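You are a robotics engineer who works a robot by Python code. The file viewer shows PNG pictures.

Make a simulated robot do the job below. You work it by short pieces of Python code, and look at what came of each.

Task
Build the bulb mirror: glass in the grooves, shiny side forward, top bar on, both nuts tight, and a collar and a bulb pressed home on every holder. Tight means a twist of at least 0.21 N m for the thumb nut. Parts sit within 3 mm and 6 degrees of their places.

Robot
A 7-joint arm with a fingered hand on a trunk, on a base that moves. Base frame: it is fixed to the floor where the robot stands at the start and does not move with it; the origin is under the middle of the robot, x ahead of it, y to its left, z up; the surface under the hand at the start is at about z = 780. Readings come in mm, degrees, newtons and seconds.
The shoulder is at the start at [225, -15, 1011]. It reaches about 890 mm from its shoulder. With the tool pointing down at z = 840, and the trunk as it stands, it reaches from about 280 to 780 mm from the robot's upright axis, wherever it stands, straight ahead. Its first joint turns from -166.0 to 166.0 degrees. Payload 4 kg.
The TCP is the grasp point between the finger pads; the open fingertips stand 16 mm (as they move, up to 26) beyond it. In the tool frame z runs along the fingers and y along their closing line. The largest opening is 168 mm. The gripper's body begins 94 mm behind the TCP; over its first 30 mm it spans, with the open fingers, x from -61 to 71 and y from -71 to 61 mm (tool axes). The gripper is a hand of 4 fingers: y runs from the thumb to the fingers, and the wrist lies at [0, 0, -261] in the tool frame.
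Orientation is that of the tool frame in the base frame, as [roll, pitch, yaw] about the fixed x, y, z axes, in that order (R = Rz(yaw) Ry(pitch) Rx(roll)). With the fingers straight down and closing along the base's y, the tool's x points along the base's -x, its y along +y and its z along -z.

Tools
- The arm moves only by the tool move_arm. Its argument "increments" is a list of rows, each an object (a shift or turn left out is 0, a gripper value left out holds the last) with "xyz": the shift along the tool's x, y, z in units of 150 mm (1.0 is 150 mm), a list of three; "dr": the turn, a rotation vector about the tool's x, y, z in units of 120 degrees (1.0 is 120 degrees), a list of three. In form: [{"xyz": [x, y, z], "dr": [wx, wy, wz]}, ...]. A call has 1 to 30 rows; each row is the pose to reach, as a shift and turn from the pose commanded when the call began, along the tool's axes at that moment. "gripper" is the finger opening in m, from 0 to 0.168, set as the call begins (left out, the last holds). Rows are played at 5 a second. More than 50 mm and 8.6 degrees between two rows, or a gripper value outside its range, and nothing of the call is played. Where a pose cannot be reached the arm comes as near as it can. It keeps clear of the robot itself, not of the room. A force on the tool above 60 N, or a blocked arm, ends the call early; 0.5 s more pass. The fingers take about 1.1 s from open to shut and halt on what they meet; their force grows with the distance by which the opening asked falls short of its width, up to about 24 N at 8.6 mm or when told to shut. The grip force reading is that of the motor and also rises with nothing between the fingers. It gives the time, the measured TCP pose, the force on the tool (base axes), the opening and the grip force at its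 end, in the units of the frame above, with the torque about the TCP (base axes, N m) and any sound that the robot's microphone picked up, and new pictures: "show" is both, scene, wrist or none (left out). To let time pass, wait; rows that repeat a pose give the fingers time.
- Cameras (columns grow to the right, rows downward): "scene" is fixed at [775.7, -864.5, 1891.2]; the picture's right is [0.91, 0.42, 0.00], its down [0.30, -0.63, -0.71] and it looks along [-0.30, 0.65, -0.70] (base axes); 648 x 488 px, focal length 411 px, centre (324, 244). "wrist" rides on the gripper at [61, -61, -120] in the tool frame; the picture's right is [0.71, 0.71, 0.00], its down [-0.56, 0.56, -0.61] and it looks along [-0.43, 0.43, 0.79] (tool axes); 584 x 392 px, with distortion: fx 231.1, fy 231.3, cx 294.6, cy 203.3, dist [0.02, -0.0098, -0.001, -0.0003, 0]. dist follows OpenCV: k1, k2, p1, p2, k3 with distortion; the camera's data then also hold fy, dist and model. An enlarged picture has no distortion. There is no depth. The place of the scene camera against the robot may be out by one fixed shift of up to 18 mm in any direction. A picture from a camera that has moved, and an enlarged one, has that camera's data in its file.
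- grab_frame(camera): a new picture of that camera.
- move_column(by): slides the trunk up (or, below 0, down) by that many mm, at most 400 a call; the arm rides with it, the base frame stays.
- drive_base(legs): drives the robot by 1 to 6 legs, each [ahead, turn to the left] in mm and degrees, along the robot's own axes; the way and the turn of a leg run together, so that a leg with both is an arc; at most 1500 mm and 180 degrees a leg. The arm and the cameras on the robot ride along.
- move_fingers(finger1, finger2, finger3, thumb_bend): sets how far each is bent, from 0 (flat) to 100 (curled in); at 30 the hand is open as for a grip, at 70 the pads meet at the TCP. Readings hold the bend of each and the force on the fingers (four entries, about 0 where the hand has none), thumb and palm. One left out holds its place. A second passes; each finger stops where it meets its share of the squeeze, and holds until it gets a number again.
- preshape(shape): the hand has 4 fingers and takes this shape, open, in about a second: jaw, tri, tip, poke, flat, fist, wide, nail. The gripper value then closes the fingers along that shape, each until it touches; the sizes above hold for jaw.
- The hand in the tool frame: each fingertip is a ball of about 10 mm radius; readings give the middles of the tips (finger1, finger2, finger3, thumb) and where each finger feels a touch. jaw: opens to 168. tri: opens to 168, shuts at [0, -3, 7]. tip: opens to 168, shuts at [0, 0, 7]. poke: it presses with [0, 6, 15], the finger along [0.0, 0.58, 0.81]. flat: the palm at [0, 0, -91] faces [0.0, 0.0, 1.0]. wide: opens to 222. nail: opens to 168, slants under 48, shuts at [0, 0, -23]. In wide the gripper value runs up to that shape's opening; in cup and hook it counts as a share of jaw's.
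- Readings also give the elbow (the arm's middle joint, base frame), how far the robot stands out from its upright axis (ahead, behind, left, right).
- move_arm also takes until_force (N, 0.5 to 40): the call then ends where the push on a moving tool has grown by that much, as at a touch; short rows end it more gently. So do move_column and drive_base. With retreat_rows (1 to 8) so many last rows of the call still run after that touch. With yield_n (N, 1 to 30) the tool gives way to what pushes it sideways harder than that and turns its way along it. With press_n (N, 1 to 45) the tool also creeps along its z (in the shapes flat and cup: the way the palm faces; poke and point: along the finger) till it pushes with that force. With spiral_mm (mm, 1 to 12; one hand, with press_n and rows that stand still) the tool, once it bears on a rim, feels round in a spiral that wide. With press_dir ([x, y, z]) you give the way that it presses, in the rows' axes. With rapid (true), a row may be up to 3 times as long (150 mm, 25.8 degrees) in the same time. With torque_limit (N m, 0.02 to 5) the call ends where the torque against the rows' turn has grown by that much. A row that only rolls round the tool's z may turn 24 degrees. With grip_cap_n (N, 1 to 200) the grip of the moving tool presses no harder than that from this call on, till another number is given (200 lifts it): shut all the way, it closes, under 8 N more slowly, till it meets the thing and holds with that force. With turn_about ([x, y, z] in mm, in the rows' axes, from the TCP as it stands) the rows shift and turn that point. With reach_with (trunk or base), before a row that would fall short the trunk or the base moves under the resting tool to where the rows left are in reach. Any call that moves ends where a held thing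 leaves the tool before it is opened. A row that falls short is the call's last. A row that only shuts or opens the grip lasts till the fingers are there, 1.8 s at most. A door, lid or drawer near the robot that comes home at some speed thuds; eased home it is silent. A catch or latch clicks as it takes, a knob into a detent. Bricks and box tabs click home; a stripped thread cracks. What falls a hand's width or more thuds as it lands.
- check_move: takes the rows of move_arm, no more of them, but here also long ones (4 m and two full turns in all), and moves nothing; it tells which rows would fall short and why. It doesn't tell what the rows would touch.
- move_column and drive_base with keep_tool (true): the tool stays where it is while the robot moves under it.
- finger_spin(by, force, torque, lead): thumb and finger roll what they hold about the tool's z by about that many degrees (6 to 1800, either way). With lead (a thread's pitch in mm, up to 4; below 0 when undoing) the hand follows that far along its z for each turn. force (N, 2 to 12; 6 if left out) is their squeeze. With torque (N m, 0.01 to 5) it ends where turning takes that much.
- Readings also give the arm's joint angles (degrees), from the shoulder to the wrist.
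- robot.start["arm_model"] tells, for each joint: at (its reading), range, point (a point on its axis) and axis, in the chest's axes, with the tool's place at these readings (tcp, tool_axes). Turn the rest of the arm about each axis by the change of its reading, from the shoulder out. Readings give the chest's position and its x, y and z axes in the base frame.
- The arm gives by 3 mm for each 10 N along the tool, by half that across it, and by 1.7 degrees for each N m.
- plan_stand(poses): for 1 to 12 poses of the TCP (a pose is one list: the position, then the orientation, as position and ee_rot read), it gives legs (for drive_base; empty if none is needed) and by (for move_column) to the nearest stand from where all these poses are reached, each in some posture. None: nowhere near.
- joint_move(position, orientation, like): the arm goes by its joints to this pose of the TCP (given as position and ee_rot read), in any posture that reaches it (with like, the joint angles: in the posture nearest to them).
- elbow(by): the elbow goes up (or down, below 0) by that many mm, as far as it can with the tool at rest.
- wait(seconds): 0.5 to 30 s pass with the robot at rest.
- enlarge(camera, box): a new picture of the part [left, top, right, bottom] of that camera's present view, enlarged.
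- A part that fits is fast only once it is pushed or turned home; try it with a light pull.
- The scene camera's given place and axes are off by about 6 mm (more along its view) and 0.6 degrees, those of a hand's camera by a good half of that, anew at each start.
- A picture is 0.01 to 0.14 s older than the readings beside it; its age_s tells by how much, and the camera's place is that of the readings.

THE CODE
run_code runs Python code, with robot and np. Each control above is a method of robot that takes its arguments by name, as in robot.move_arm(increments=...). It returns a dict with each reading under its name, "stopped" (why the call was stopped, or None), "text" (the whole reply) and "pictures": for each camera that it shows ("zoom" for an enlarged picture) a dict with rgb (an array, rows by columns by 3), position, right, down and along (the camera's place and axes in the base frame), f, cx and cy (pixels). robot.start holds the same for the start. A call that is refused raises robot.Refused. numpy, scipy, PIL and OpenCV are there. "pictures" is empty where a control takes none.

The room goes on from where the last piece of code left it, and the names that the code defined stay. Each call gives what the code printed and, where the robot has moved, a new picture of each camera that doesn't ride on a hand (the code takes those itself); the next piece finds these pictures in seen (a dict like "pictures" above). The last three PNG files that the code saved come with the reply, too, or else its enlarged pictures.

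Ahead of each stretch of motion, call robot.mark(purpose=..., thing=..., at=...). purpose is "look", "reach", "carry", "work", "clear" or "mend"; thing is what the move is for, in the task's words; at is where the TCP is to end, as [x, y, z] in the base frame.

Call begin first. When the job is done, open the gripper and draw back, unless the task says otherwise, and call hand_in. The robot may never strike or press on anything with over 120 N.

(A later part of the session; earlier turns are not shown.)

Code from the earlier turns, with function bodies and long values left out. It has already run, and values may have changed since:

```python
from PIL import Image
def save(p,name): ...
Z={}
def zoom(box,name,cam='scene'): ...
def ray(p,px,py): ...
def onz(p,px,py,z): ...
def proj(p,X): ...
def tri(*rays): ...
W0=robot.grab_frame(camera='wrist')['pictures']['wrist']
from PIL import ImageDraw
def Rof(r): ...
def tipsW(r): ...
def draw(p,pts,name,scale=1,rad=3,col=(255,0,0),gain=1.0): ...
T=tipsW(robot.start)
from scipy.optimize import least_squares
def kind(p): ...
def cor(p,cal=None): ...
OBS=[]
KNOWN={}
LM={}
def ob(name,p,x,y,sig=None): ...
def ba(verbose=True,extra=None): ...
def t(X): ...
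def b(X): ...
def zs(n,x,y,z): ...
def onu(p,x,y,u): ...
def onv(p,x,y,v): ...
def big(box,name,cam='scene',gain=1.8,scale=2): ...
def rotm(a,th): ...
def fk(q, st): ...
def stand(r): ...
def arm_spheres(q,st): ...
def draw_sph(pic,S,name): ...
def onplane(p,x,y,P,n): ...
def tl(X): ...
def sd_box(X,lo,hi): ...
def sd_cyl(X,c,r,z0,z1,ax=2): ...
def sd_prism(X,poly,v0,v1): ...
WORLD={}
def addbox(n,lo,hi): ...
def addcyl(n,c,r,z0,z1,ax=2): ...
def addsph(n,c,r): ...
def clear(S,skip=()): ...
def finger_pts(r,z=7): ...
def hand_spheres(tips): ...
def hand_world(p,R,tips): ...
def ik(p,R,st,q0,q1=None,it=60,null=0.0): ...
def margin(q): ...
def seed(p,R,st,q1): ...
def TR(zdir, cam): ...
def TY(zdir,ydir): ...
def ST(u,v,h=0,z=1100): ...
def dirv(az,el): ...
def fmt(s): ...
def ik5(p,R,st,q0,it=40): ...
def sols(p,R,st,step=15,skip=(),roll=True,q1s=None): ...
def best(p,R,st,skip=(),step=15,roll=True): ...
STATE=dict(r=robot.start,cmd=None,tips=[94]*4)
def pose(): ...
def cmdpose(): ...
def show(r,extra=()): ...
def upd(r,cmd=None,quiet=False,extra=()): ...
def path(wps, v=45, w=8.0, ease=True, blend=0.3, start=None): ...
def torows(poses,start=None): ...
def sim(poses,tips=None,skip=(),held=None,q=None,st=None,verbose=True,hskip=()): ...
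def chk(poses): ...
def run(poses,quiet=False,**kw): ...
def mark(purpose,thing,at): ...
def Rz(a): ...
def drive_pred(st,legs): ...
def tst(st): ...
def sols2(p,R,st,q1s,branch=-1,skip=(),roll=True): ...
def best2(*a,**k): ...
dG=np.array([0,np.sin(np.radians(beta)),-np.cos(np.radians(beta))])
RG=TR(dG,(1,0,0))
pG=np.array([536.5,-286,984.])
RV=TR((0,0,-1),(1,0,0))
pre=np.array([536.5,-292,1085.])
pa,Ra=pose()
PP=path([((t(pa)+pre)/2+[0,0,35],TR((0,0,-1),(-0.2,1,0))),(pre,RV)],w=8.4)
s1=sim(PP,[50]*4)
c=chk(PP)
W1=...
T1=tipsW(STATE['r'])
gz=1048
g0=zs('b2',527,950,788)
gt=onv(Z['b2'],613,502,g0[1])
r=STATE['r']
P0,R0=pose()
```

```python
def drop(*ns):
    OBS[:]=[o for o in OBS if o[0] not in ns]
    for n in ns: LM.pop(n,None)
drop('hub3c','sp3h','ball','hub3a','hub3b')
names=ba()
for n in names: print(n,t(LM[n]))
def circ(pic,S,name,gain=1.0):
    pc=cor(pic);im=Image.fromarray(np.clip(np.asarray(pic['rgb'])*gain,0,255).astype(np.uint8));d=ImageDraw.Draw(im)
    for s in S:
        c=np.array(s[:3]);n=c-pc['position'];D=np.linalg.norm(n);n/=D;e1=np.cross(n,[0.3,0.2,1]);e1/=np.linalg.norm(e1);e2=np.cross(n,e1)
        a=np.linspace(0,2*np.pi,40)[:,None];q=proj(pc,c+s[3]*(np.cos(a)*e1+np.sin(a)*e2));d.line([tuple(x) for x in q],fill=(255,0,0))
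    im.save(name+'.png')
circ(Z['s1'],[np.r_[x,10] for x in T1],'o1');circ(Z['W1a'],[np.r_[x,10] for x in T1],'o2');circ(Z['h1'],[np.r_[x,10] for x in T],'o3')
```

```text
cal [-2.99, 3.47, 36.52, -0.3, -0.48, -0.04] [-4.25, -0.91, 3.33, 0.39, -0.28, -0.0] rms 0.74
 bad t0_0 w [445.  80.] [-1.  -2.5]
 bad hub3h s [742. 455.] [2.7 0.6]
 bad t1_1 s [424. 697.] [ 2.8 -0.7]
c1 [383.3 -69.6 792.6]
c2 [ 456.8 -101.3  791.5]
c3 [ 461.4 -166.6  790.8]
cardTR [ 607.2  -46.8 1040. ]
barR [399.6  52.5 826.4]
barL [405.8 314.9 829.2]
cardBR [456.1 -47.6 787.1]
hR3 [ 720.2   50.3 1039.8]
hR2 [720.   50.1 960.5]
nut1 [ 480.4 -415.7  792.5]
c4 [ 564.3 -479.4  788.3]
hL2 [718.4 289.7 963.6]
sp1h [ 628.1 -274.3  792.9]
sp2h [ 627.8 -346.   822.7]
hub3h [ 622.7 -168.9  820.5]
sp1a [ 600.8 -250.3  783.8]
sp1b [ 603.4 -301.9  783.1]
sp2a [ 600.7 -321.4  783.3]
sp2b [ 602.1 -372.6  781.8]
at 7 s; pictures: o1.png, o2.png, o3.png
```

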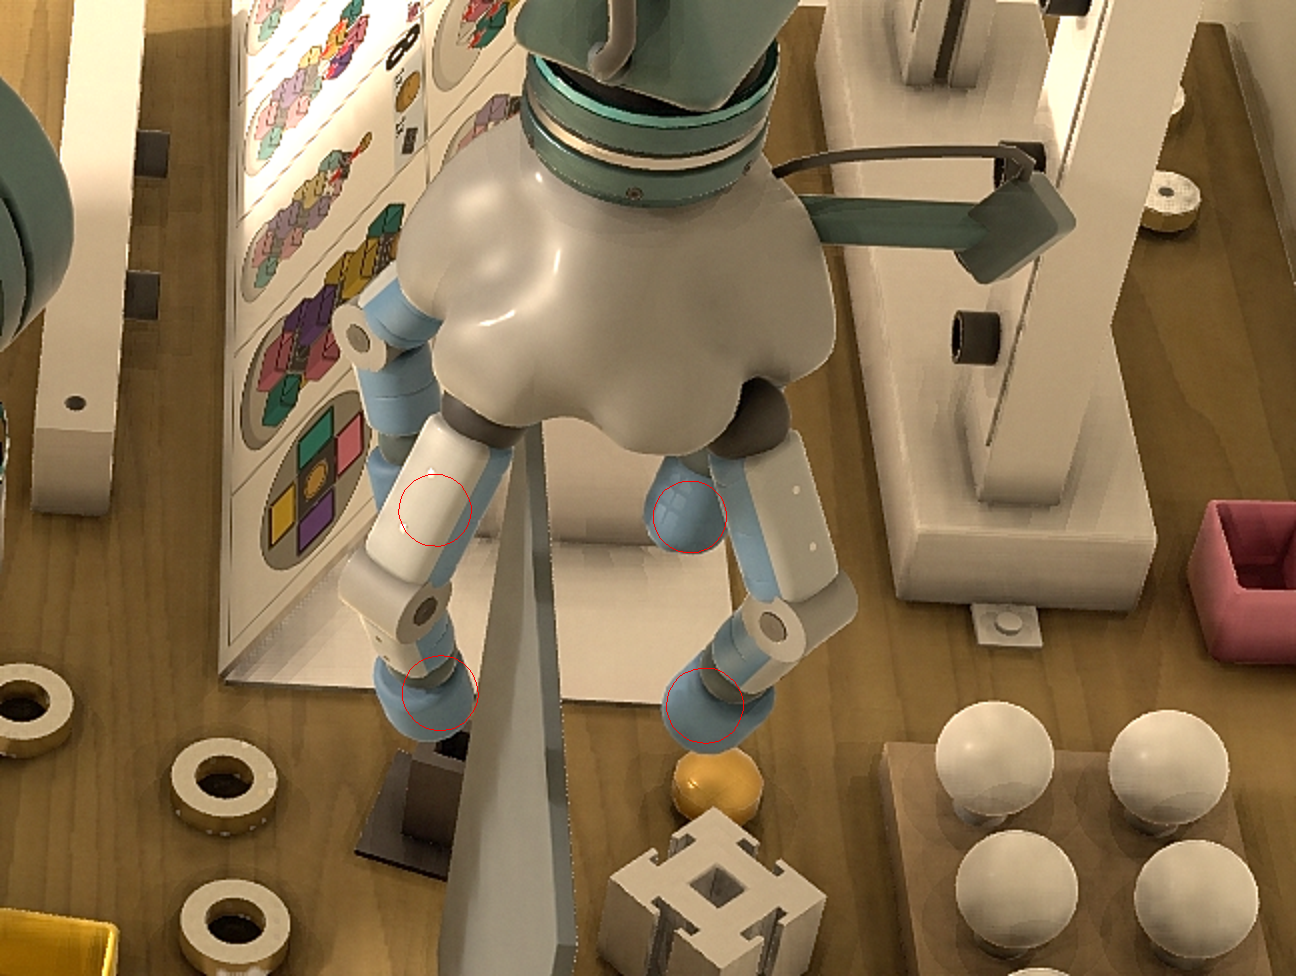

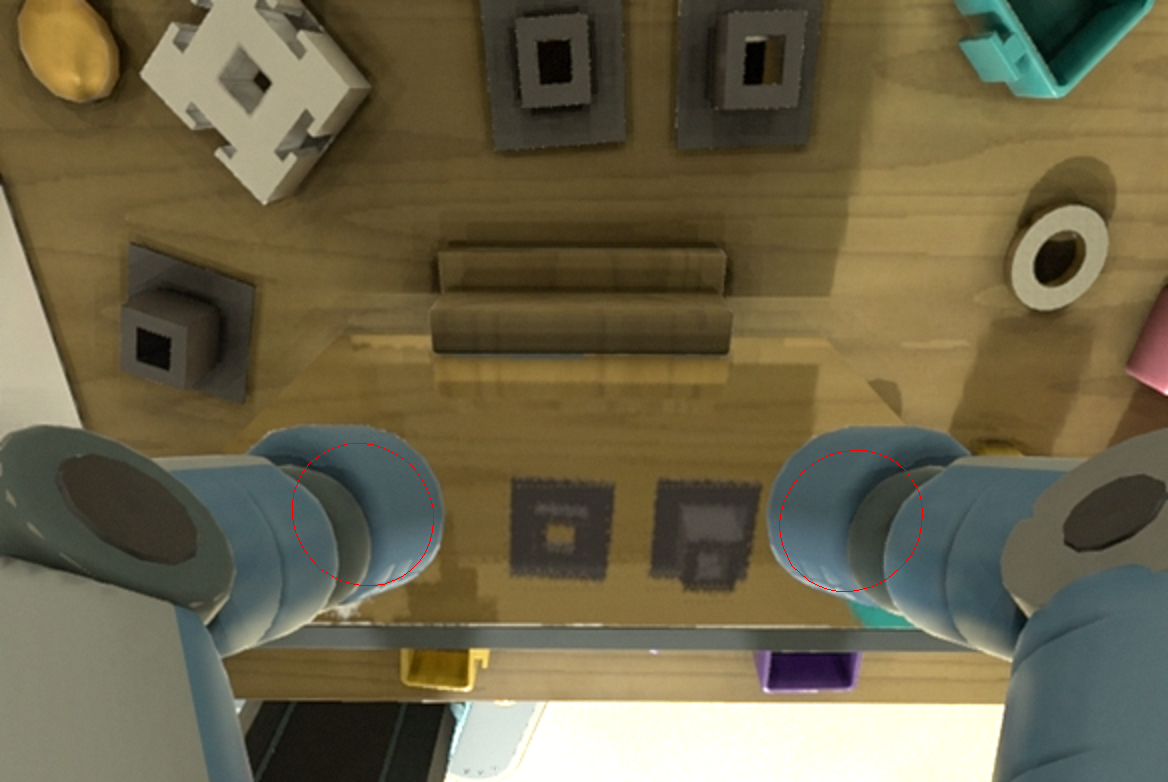

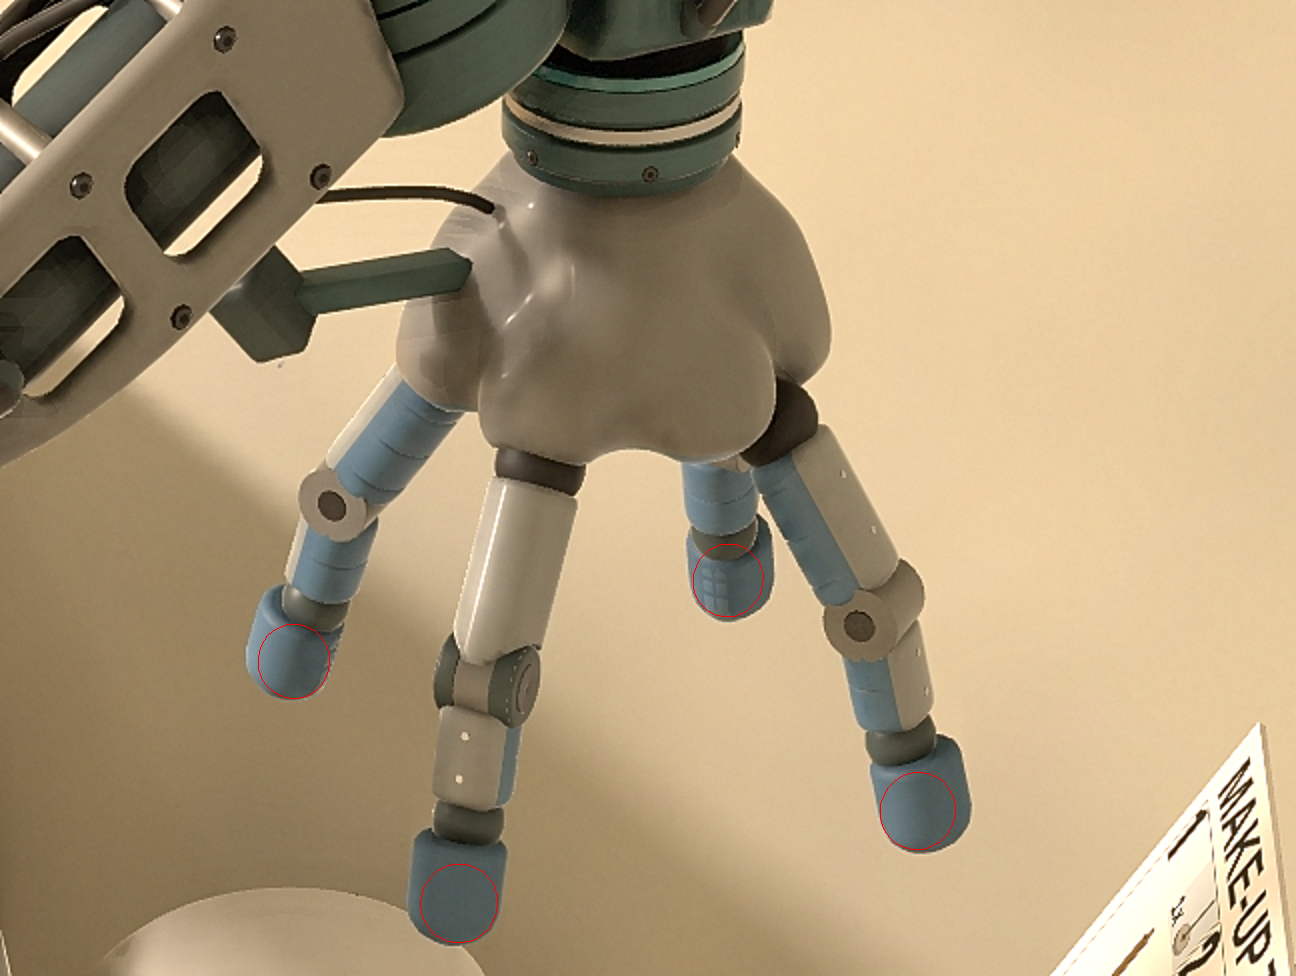

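```python
drop('t0_0','t0_1','t0_2','t0_3','t1_0','t1_1','t1_2','t1_3')
for i,s in enumerate([(292,661),(729,582),(918,812),(457,905)]): ob('t0_%d'%i,Z['h1'],*s,0.4)
for i,s in [(0,(703,712)),(1,(433,701)),(3,(686,515))]: ob('t1_%d'%i,Z['s1'],*s,0.4)
ob('t1_3',Z['W1a'],366,514,1.2);ob('t1_0',Z['W1a'],846,517,1.2);ob('t1_1',W1,347,229,1.5);ob('t1_2',W1,253,228,1.5);ob('t0_1',W0,379,255,1.5)
names=ba()
print('glass top edge',[zs('W1a',x,y,1048) for x,y in [(320,626),(900,629),(320,647),(900,651)]])
g0=zs('b2',527,950,790);gt=onv(Z['b2'],613,502,g0[1]);print(g0,gt,onv(Z['b2'],629,502,g0[1]),zs('b2',584,46,gt[2]),zs('b2',599,46,gt[2]))
def finger_pts(r,z=7):
    B=np.array([42,-103.]);T_=np.array([r,z*1.]);L1,L2=64.,60.
    d=T_-B;D=min(np.linalg.norm(d),L1+L2-0.01);a=(L1*L1-L2*L2+D*D)/(2*D);hh=np.sqrt(max(L1*L1-a*a,0));e=d/np.linalg.norm(d)
    K=B+a*e+hh*np.array([e[1],-e[0]])
    return [(B,15),((B*2+K)/3,14),((B+2*K)/3,14),(K,14),(K+(T_-K)*0.35,12),(K+(T_-K)*0.65,11),(K+(T_-K)*0.85,11.5),(T_,10.5)]
pG=np.array([534,-285.5,984.])
P2=path([(pG+[0,-4,45],TR((0,0.12,-1),(1,0,0))),(pG,RG)],v=22)
s2=sim(P2,[50]*4)
if s2['hand'][0]>12:
    r=run(P2,gripper=0.05)
    big([362,210,446,310],'s2',gain=1.8)
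```

```text
cal [-0.34, 2.05, 36.84, -0.33, -0.57, -0.11] [-4.14, 0.24, 1.62, 0.42, -0.23, -0.11] rms 0.49
 bad hub3h s [742. 455.] [2.6 0.5]
glass top edge [array([ 535.6, -234.1, 1048. ]), array([ 535. , -349.7, 1048. ]), array([ 530.8, -233.2, 1048. ]), array([ 530. , -350.7, 1048. ])]
[ 529.8 -384.8  790. ] [ 531.7 -384.8 1048.4] [ 536.6 -384.8 1048.7] [ 532.3 -174.4 1048.4] [ 537.7 -174.1 1048.4]
sim rows 7 err 0.0002 margin 21 arm (83.3, 'glass', 23, 6) hand (18.1, 'glass', 1, 6) held  q [21, 1, -4, 126, -27, 66, 115]
t=8.8 stop: None | tcp [ 532.9 -283.1  983.3] z [-0.002, 0.26, -0.966] y [-0.709, -0.682, -0.182] | F [ 0.5 -0.2  0.7] T [0.02, -0.03, -0.01] | w 49.6 gf 0.2 [0.0, 0.0, 0.0, 0.0, 0.1, 0.0] | q [20, 2, -4, 127, -27, 66, 115] cz 1090.7
    joints allow a turn about the tool's z of : [70.0, -310.0]
at 9 s; pictures: scene, s2.png
```

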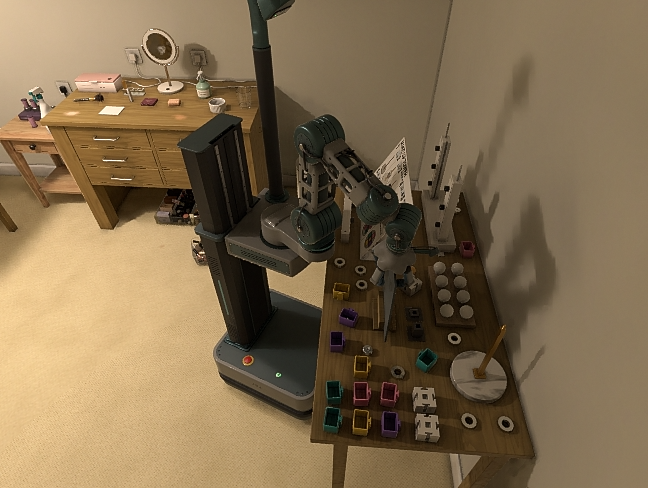

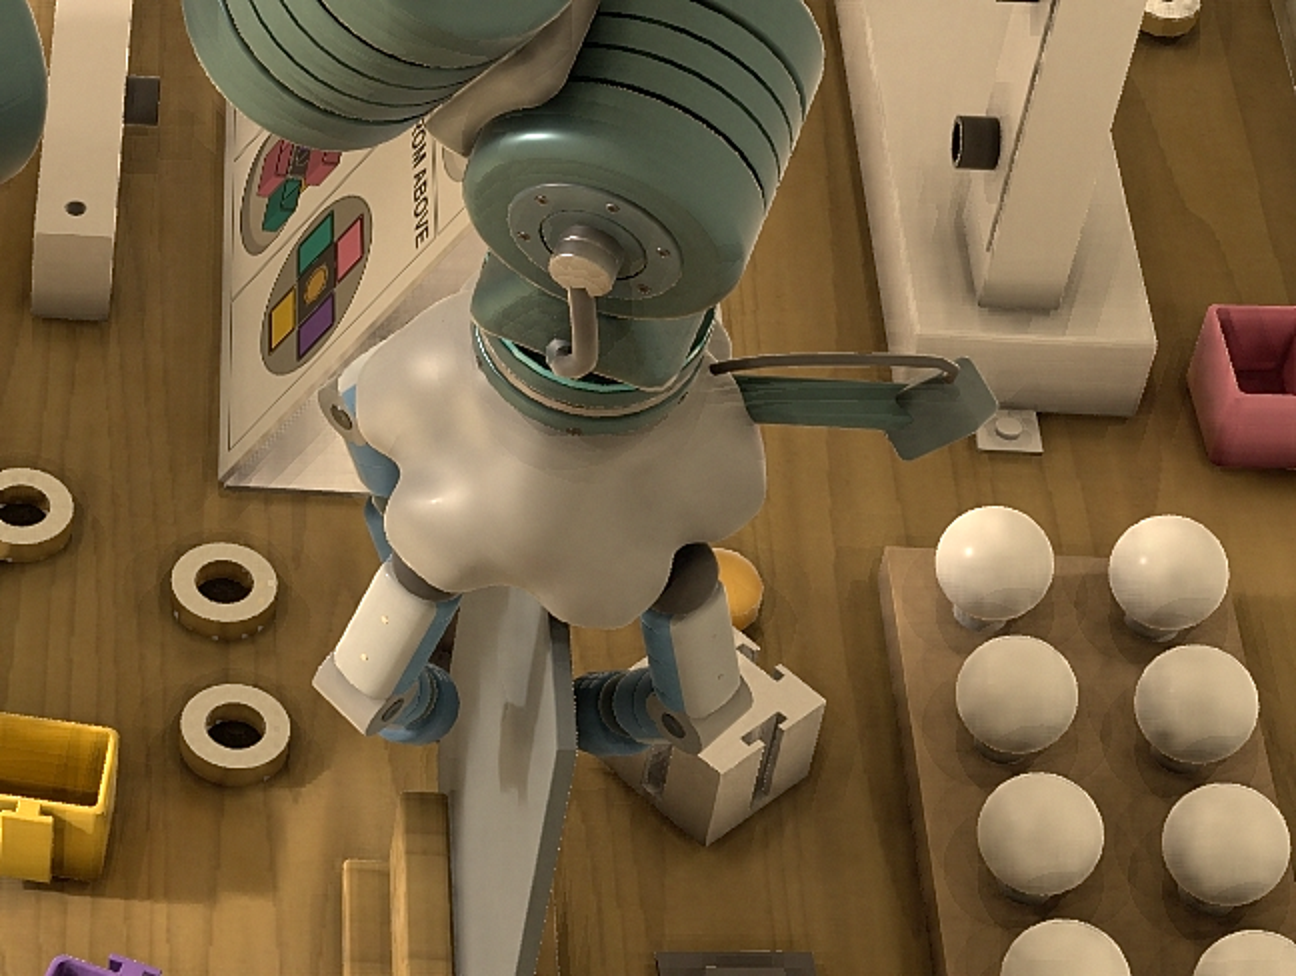

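```python
def grip(w,n=1,**kw):
    r=robot.move_arm(increments=[dict(xyz=[0,0,0])]*n,gripper=w,**kw)
    return upd(r,STATE['cmd'] if 'press_n' not in kw else None,extra=('fingertips',))
r=grip(0.0)
big([362,210,446,310],'s2',gain=1.8)
W2=robot.grab_frame(camera='wrist')['pictures']['wrist'];draw(W2,[],'W2',scale=2,gain=1.2)
```

```text
t=11.8 stop: None | tcp [ 533.3 -284.   982.6] z [-0.001, 0.258, -0.966] y [-0.71, -0.681, -0.181] | F [-0.1 -0.5  0.3] T [0.01, 0.01, 0.0] | w 8.4 gf 23.6 [19.6, 20.3, 21.7, 0.0, 24.2, 0.0] | q [20, 2, -4, 127, -27, 66, 115] cz 1090.6
    mean force : [-0.16, 0.31, 0.1]
    touch : [[7.7, 4.0, 5.6], [4.1, 8.5, 5.3], [-8.6, -4.5, 5.8], [-3.5, -7.3, 5.4]]
    joints allow a turn about the tool's z of : [70.0, -310.0]
    fingertips [[11.4, -0.1, 6.0], [-0.8, 13.8, 5.7], [-14.4, 0.4, 6.4], [-0.2, -11.7, 6.1]]
at 12 s; pictures: scene, s2.png, W2.png
```

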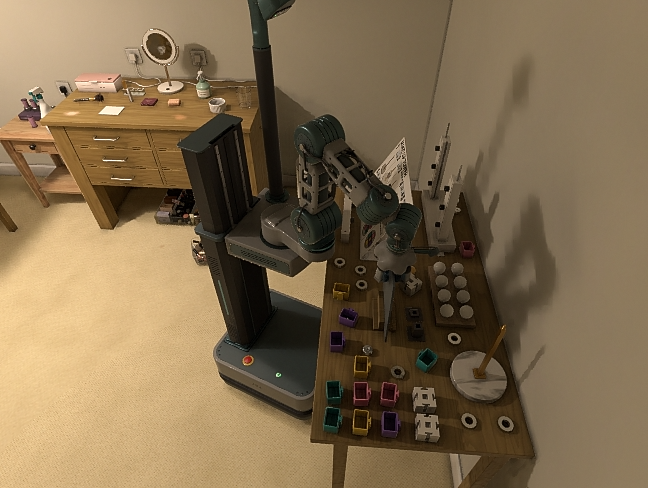

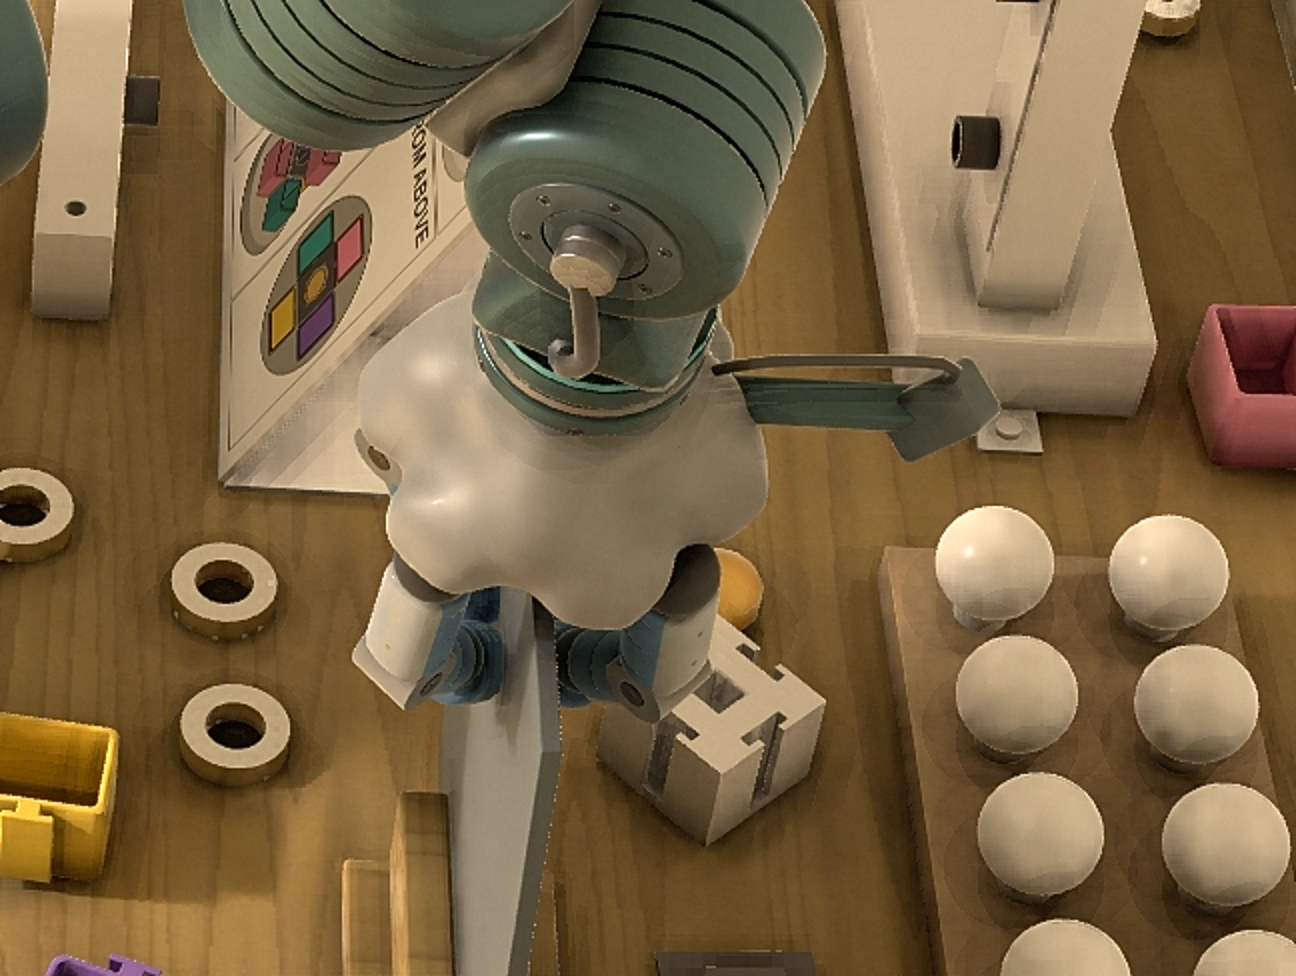

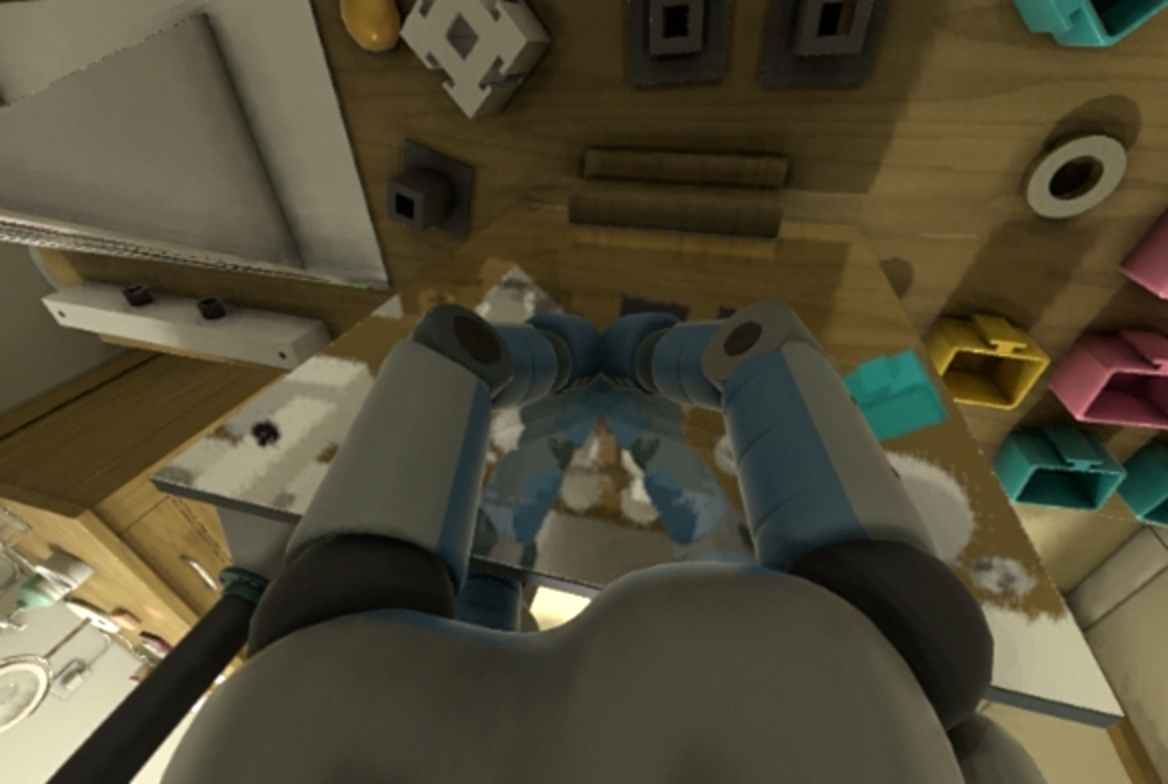

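```python
STATE['tips']=[13]*4
pg,Rg=pose()
gl=np.array([[532.5,v_,z_] for v_ in np.linspace(-387,-177,8) for z_ in np.linspace(790,1048,7)])
GL=np.c_[(b(gl)-pg)@Rg,np.full(len(gl),4.)]
WORLD.pop('glass')
RI=TR((0,-dG[1],dG[2]),(-1,0,0))
for s_ in [(560,680,0),(580,690,0),(590,680,0)]:
    for q,m,c_ in sols(b([752,184,1290]),RI,ST(*s_,1100)):
        if m>6: print(s_,np.round(q),round(m),c_)
stL=ST(580,685,0,1100);stN=stand(STATE['r'])
def rel(p,R,sa,sb):
    Q=Rz(sb[2]-sa[2]);return Q@(p-[sa[0],sa[1],0])+[sb[0],sb[1],0],Q@R
pc,Rc=rel(b([752,184,1288]),RI,stL,stN);print(t(pc),t(Rc[:,2]))
def camaz(a,tilt=0):
    a=np.radians(a);c=np.array([np.cos(a),np.sin(a),0]);f=np.array([-np.sin(a),np.cos(a),0]);return TR(f*np.sin(np.radians(tilt))+[0,0,-np.cos(np.radians(tilt))],c)
P3=path([(t(pg)+[0,0,62],RG)],v=22)
P4=path([((520,-330,1110),camaz(20,0)),((400,-480,1200),camaz(95,2)),(t(pc),Rc)],start=P3[-1],v=40,w=7.5)
s3=sim(P3,held=GL,hskip=['rack','rack2','table']);s4=sim(P4,held=GL,q=s3['q'])
def base_clear(st):
    legs_=[(385,-665,435,-615),(385,320,435,370),(815,320,865,370),(900,-2000,1000,2000),(50,1040,330,1400)]
    s_=tst(st);Q=Rz(s_[2])[:2,:2];best=1e9
    for x0,y0,x1,y1 in legs_:
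        pts=np.array([[x,y] for x in np.linspace(x0,x1,5) for y in np.linspace(y0,y1,5 if y1-y0<500 else 100)])
        q=np.abs((pts-s_[:2])@Q)-[255-55,269-55];best=min(best,(np.linalg.norm(np.maximum(q,0),axis=1)+np.minimum(q.max(1),0)-55).min())
    return best
def sim_drive(legs,q,st,held=None,tips=None):
    w=[1e9,(1e9,),(1e9,),(1e9,)]
    for s_ in drive_pred(st,legs):
        S,p,R=arm_spheres(q,s_);w[0]=min(w[0],base_clear(s_));w[1]=min(w[1],clear(S)[0]);w[2]=min(w[2],clear(hand_world(p,R,tips or STATE['tips']))[0])
        if held is not None: H=np.array(held).copy();H[:,:3]=H[:,:3]@R.T+p;w[3]=min(w[3],clear(H)[0])
    print('drive end',tst(s_),'base',round(w[0]),'arm',w[1],'hand',w[2],'held',w[3]);return s_
def solve_legs(legs,free,goal,st):
    L=np.array(legs,float)
    def f(x):
        M=L.copy()
        for (i,j),v_ in zip(free,x):M[i,j]=v_
        return (tst(drive_pred(st,M)[-1])[:3]-goal)*[1,1,10]
    x=least_squares(f,[L[i,j] for i,j in free],diff_step=1e-3).x
    for (i,j),v_ in zip(free,x):L[i,j]=v_
    return np.round(L,1).tolist()
LG=solve_legs([[-110,70],[200,48],[380,0],[330,-96]],[(2,0),(3,0),(3,1)],[230,685,0],stN);print(LG)
se=sim_drive(LG,s4['q'],stN,GL);sim_drive([[335,0]],s4['q'],se,GL)
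```

```text
(560, 680, 0) [  60.   22.    7.   50.   -7.  108. -121.] 7 (105.5, 'wall', 20)
(560, 680, 0) [  75.   -0.    6.   51.  -12.  109. -109.] 6 (88.3, 'card', 3)
(580, 690, 0) [  60.   25.    9.   47.   -4.  109. -127.] 6 (105.1, 'wall', 4)
(580, 690, 0) [  75.    3.    7.   50.   -9.  109. -115.] 6 (103.7, 'card', 3)
(590, 680, 0) [  60.   27.    6.   51.   -3.  108. -129.] 7 (95.0, 'wall', 4)
(590, 680, 0) [  75.    5.    3.   54.   -9.  108. -117.] 7 (98.4, 'card', 3)
[ 111.8 -583.6 1288. ] [-0.1 -0.2 -1. ]
sim rows 5 err 0.0001 margin 21 arm (124.0, 'y1', 2, 3) hand (168.9, 'p1', 17, 0) held (34.9, 'sp3b', 49, 0) q [19, 9, -6, 117, -47, 77, 131]
sim rows 24 err 0.0009 margin 2 arm (124.1, 'y1', 2, 0) hand (206.9, 'rack2', 17, 0) held (28.1, 'rack2', 42, 0) q [93, -23, 11, 42, -13, 113, -103]
[[-110.0, 70.0], [200.0, 48.0], [383.8, 0.0], [298.0, -96.3]]
drive end [ 230.   685.    -0.  1090.6] base 28 arm (150.1, 'bar', 2) hand (184.1, 'studR', 27) held (23.0, 'postR', 49)
drive end [ 565.   685.    -0.  1090.6] base 46 arm (80.0, 'card', 3) hand (130.1, 'wall', 13) held (16.5, 'postL', 0)
at 12 s; pictures: none, as the robot has not moved
```

```python
mark('carry','glass',(758,184,1008))
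r=run(P3);print(r['fingertips'])
W3=robot.grab_frame(camera='wrist')['pictures']['wrist'];draw(W3,[],'W3',scale=2,gain=1.2)
big([340,190,450,340],'s3',gain=1.8)
```

```text
t=13.8 stop: None | tcp [ 533.4 -282.7 1044.8] z [-0.002, 0.258, -0.966] y [-0.708, -0.682, -0.181] | F [ 0.2 -0.3 -5.3] T [0.02, 0.02, 0.0] | w 8.4 gf 24.0 [20.2, 20.3, 22.2, 0.0, 24.6, 0.0] | q [18, 9, -6, 117, -47, 77, 131] cz 1090.7
    touch : [[8.0, 4.2, 6.5], [3.9, 9.7, 5.9], [-8.2, -3.8, 6.1], [-4.1, -7.5, 6.3]]
    joints allow a turn about the tool's z of : [50.0, -360.0]
[[12.3, -0.1, 5.1], [-0.8, 13.8, 5.7], [-14.4, 0.4, 6.4], [-0.2, -11.7, 6.1]]
at 14 s; pictures: scene, W3.png, s3.png
```

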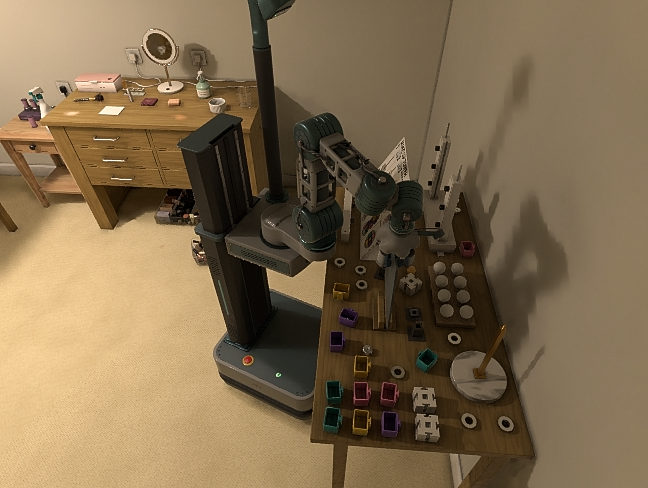

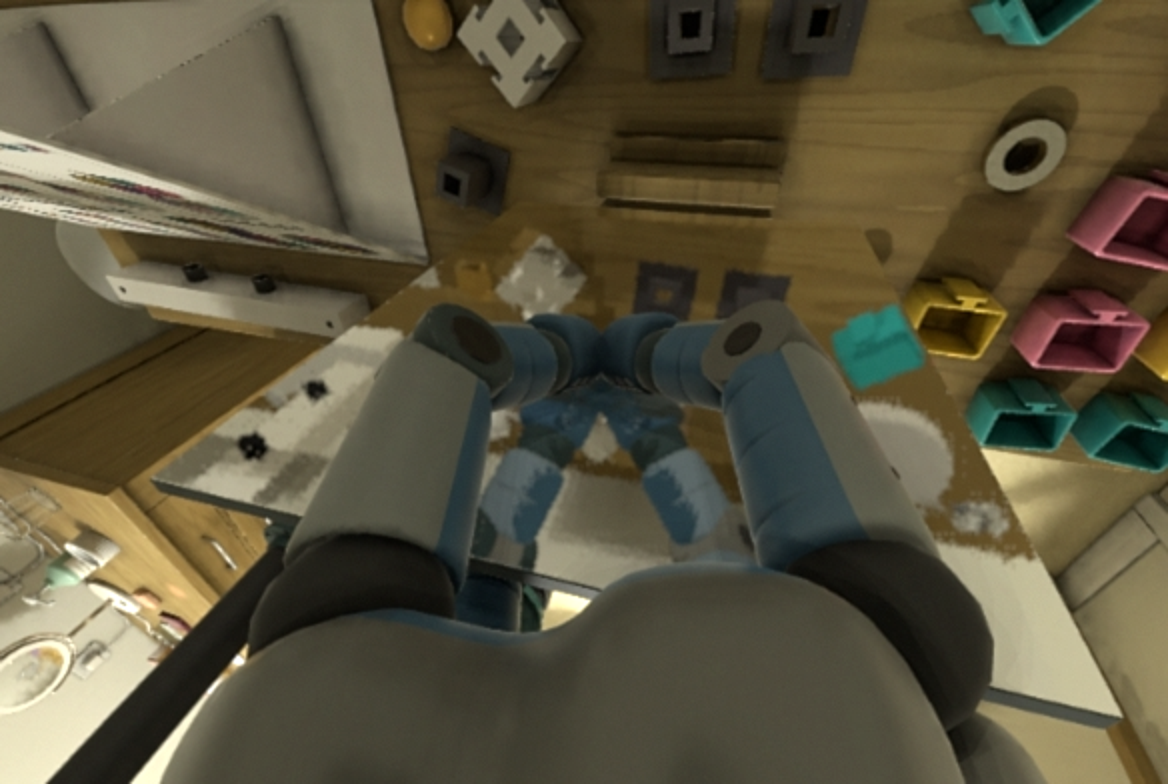

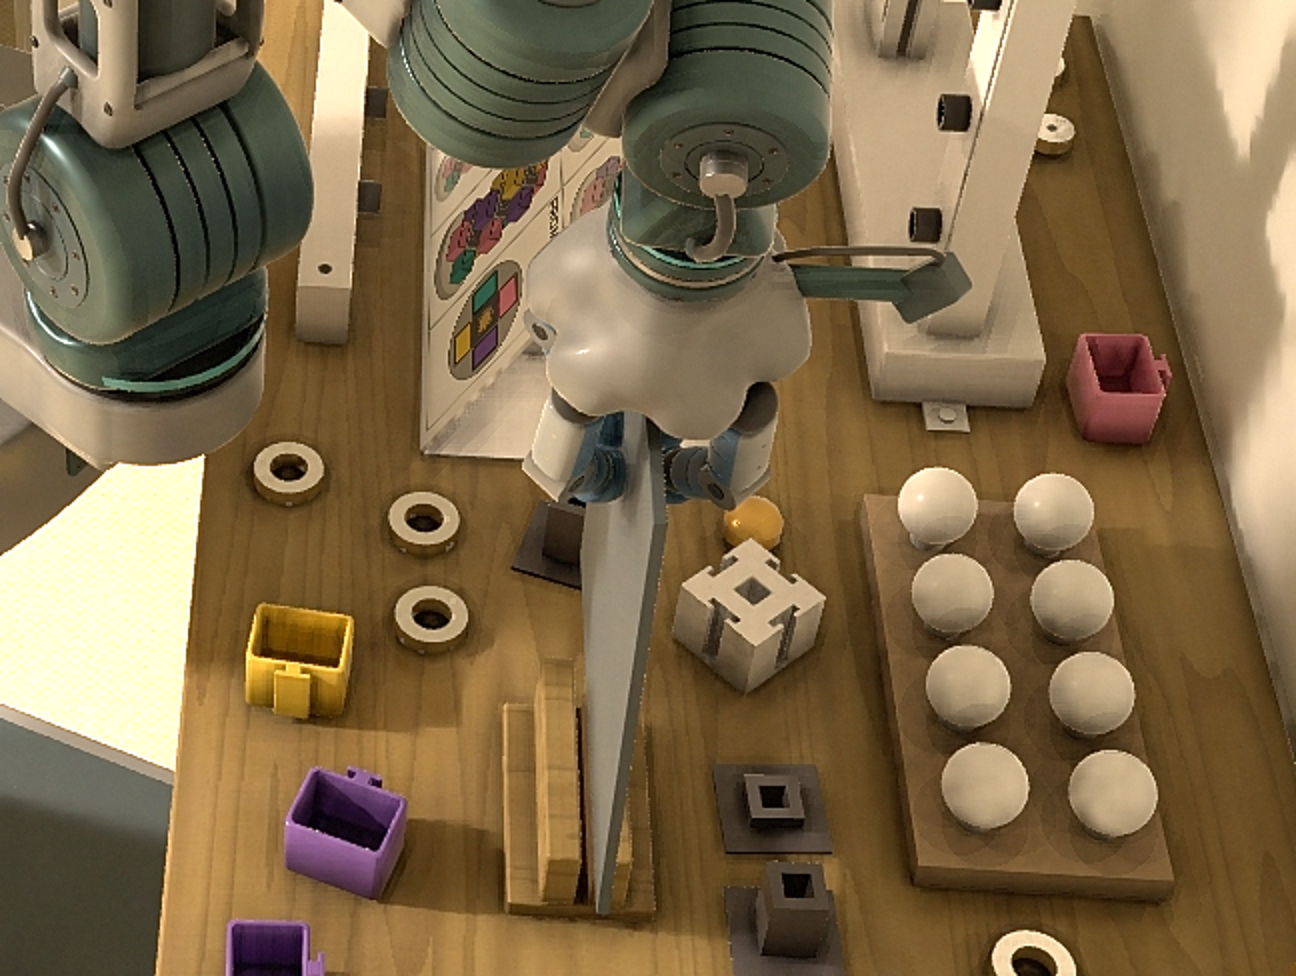

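```python
stN=stand(STATE['r'])
pc,Rc=rel(b([745,184,1262]),RI,stL,stN)
P4=path([((522,-325,1110),camaz(18,0)),((400,-480,1195),camaz(95,2)),(t(pc),Rc)],v=38,w=7.0)
s4=sim(P4,held=GL);c=chk(P4)
if 'every row' in c['text'] and s4['held'][0]>15:
    r=run(P4);print(r['fingertips'])
    W4=robot.grab_frame(camera='wrist')['pictures']['wrist'];draw(W4,[],'W4',scale=2,gain=1.0)
```

```text
sim rows 26 err 0.0002 margin 8 arm (124.0, 'y1', 2, 0) hand (206.7, 'rack2', 17, 0) held (28.1, 'rack2', 35, 0) q [94, -23, 5, 56, -19, 105, -98]
check: every row is in reach
fingertips at the last pose, as now bent (base frame): [[302.0, -495.0, 1255.0], [320.0, -494.0, 1254.0], [320.0, -513.0, 1259.0], [302.0, -512.0, 1259.0]]
t=19.5 stop: None | tcp [ 103.9 -580.6 1261.5] z [-0.096, -0.242, -0.966] y [0.909, 0.374, -0.184] | F [ 0.5  0.5 -4.7] T [0.01, -0.01, 0.02] | w 8.7 gf 24.0 [24.0, 24.3, 26.3, 0.0, 28.6, 0.0] | q [92, -20, 4, 58, -19, 104, -99] cz 1091.5
    touch : [[7.4, 3.4, 6.3], [4.6, 9.4, 6.3], [-8.7, -4.4, 6.4], [-4.3, -6.9, 6.2]]
    joints allow a turn about the tool's z of : [310.0, -80.0]
[[12.3, -0.1, 5.1], [0.6, 13.6, 5.7], [-12.8, 0.2, 5.6], [-0.2, -11.7, 6.1]]
at 19 s; pictures: scene, W4.png
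```

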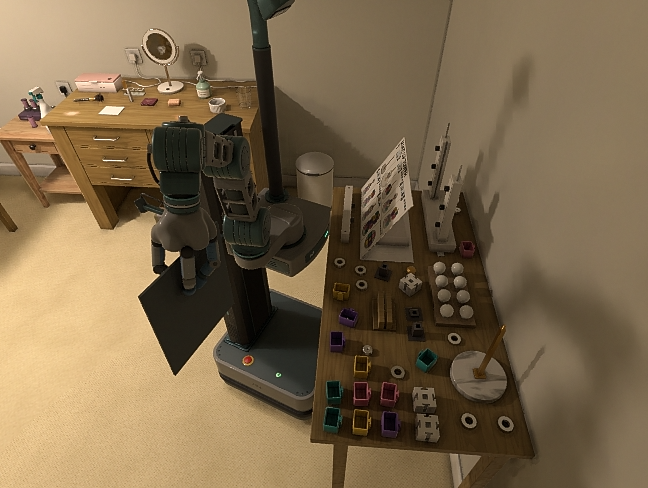

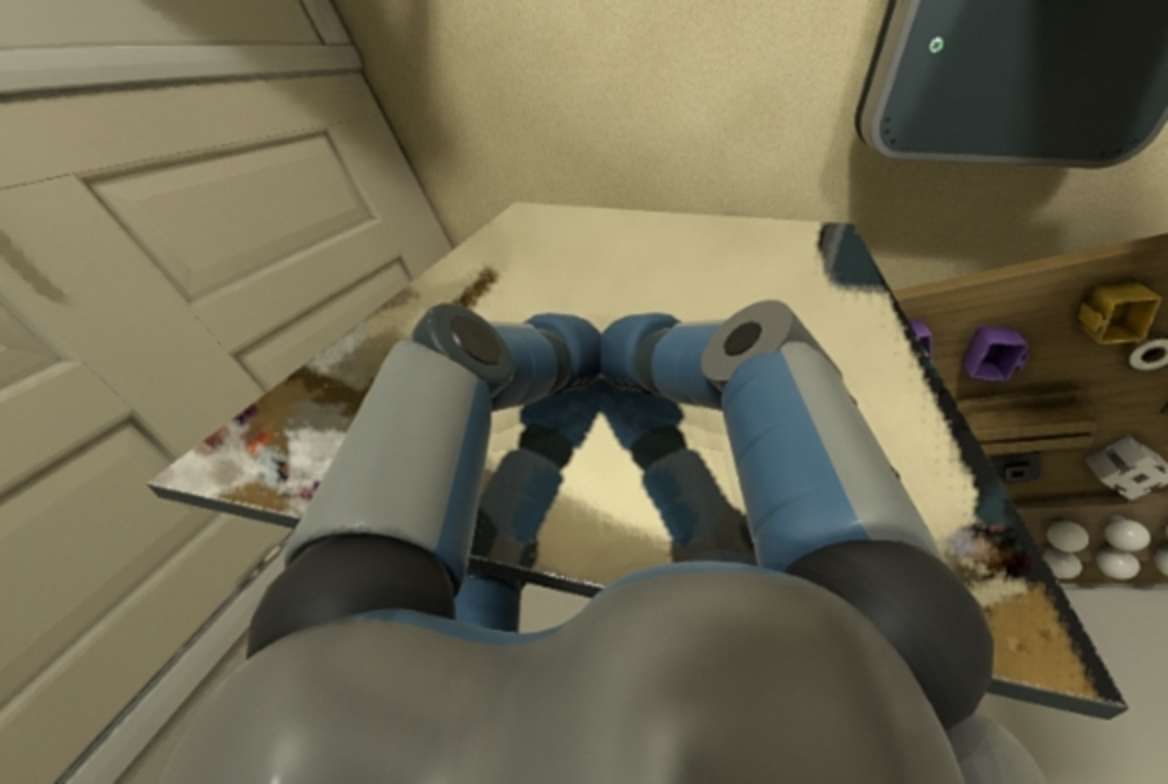

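```python
big([125,250,245,380],'g1',gain=2.2)
big([230,80,450,150],'g2','wrist',gain=1.1)
big([50,190,584,392],'g3','wrist',gain=1.2)
```

```text
at 19 s; pictures: g1.png, g2.png, g3.png
```

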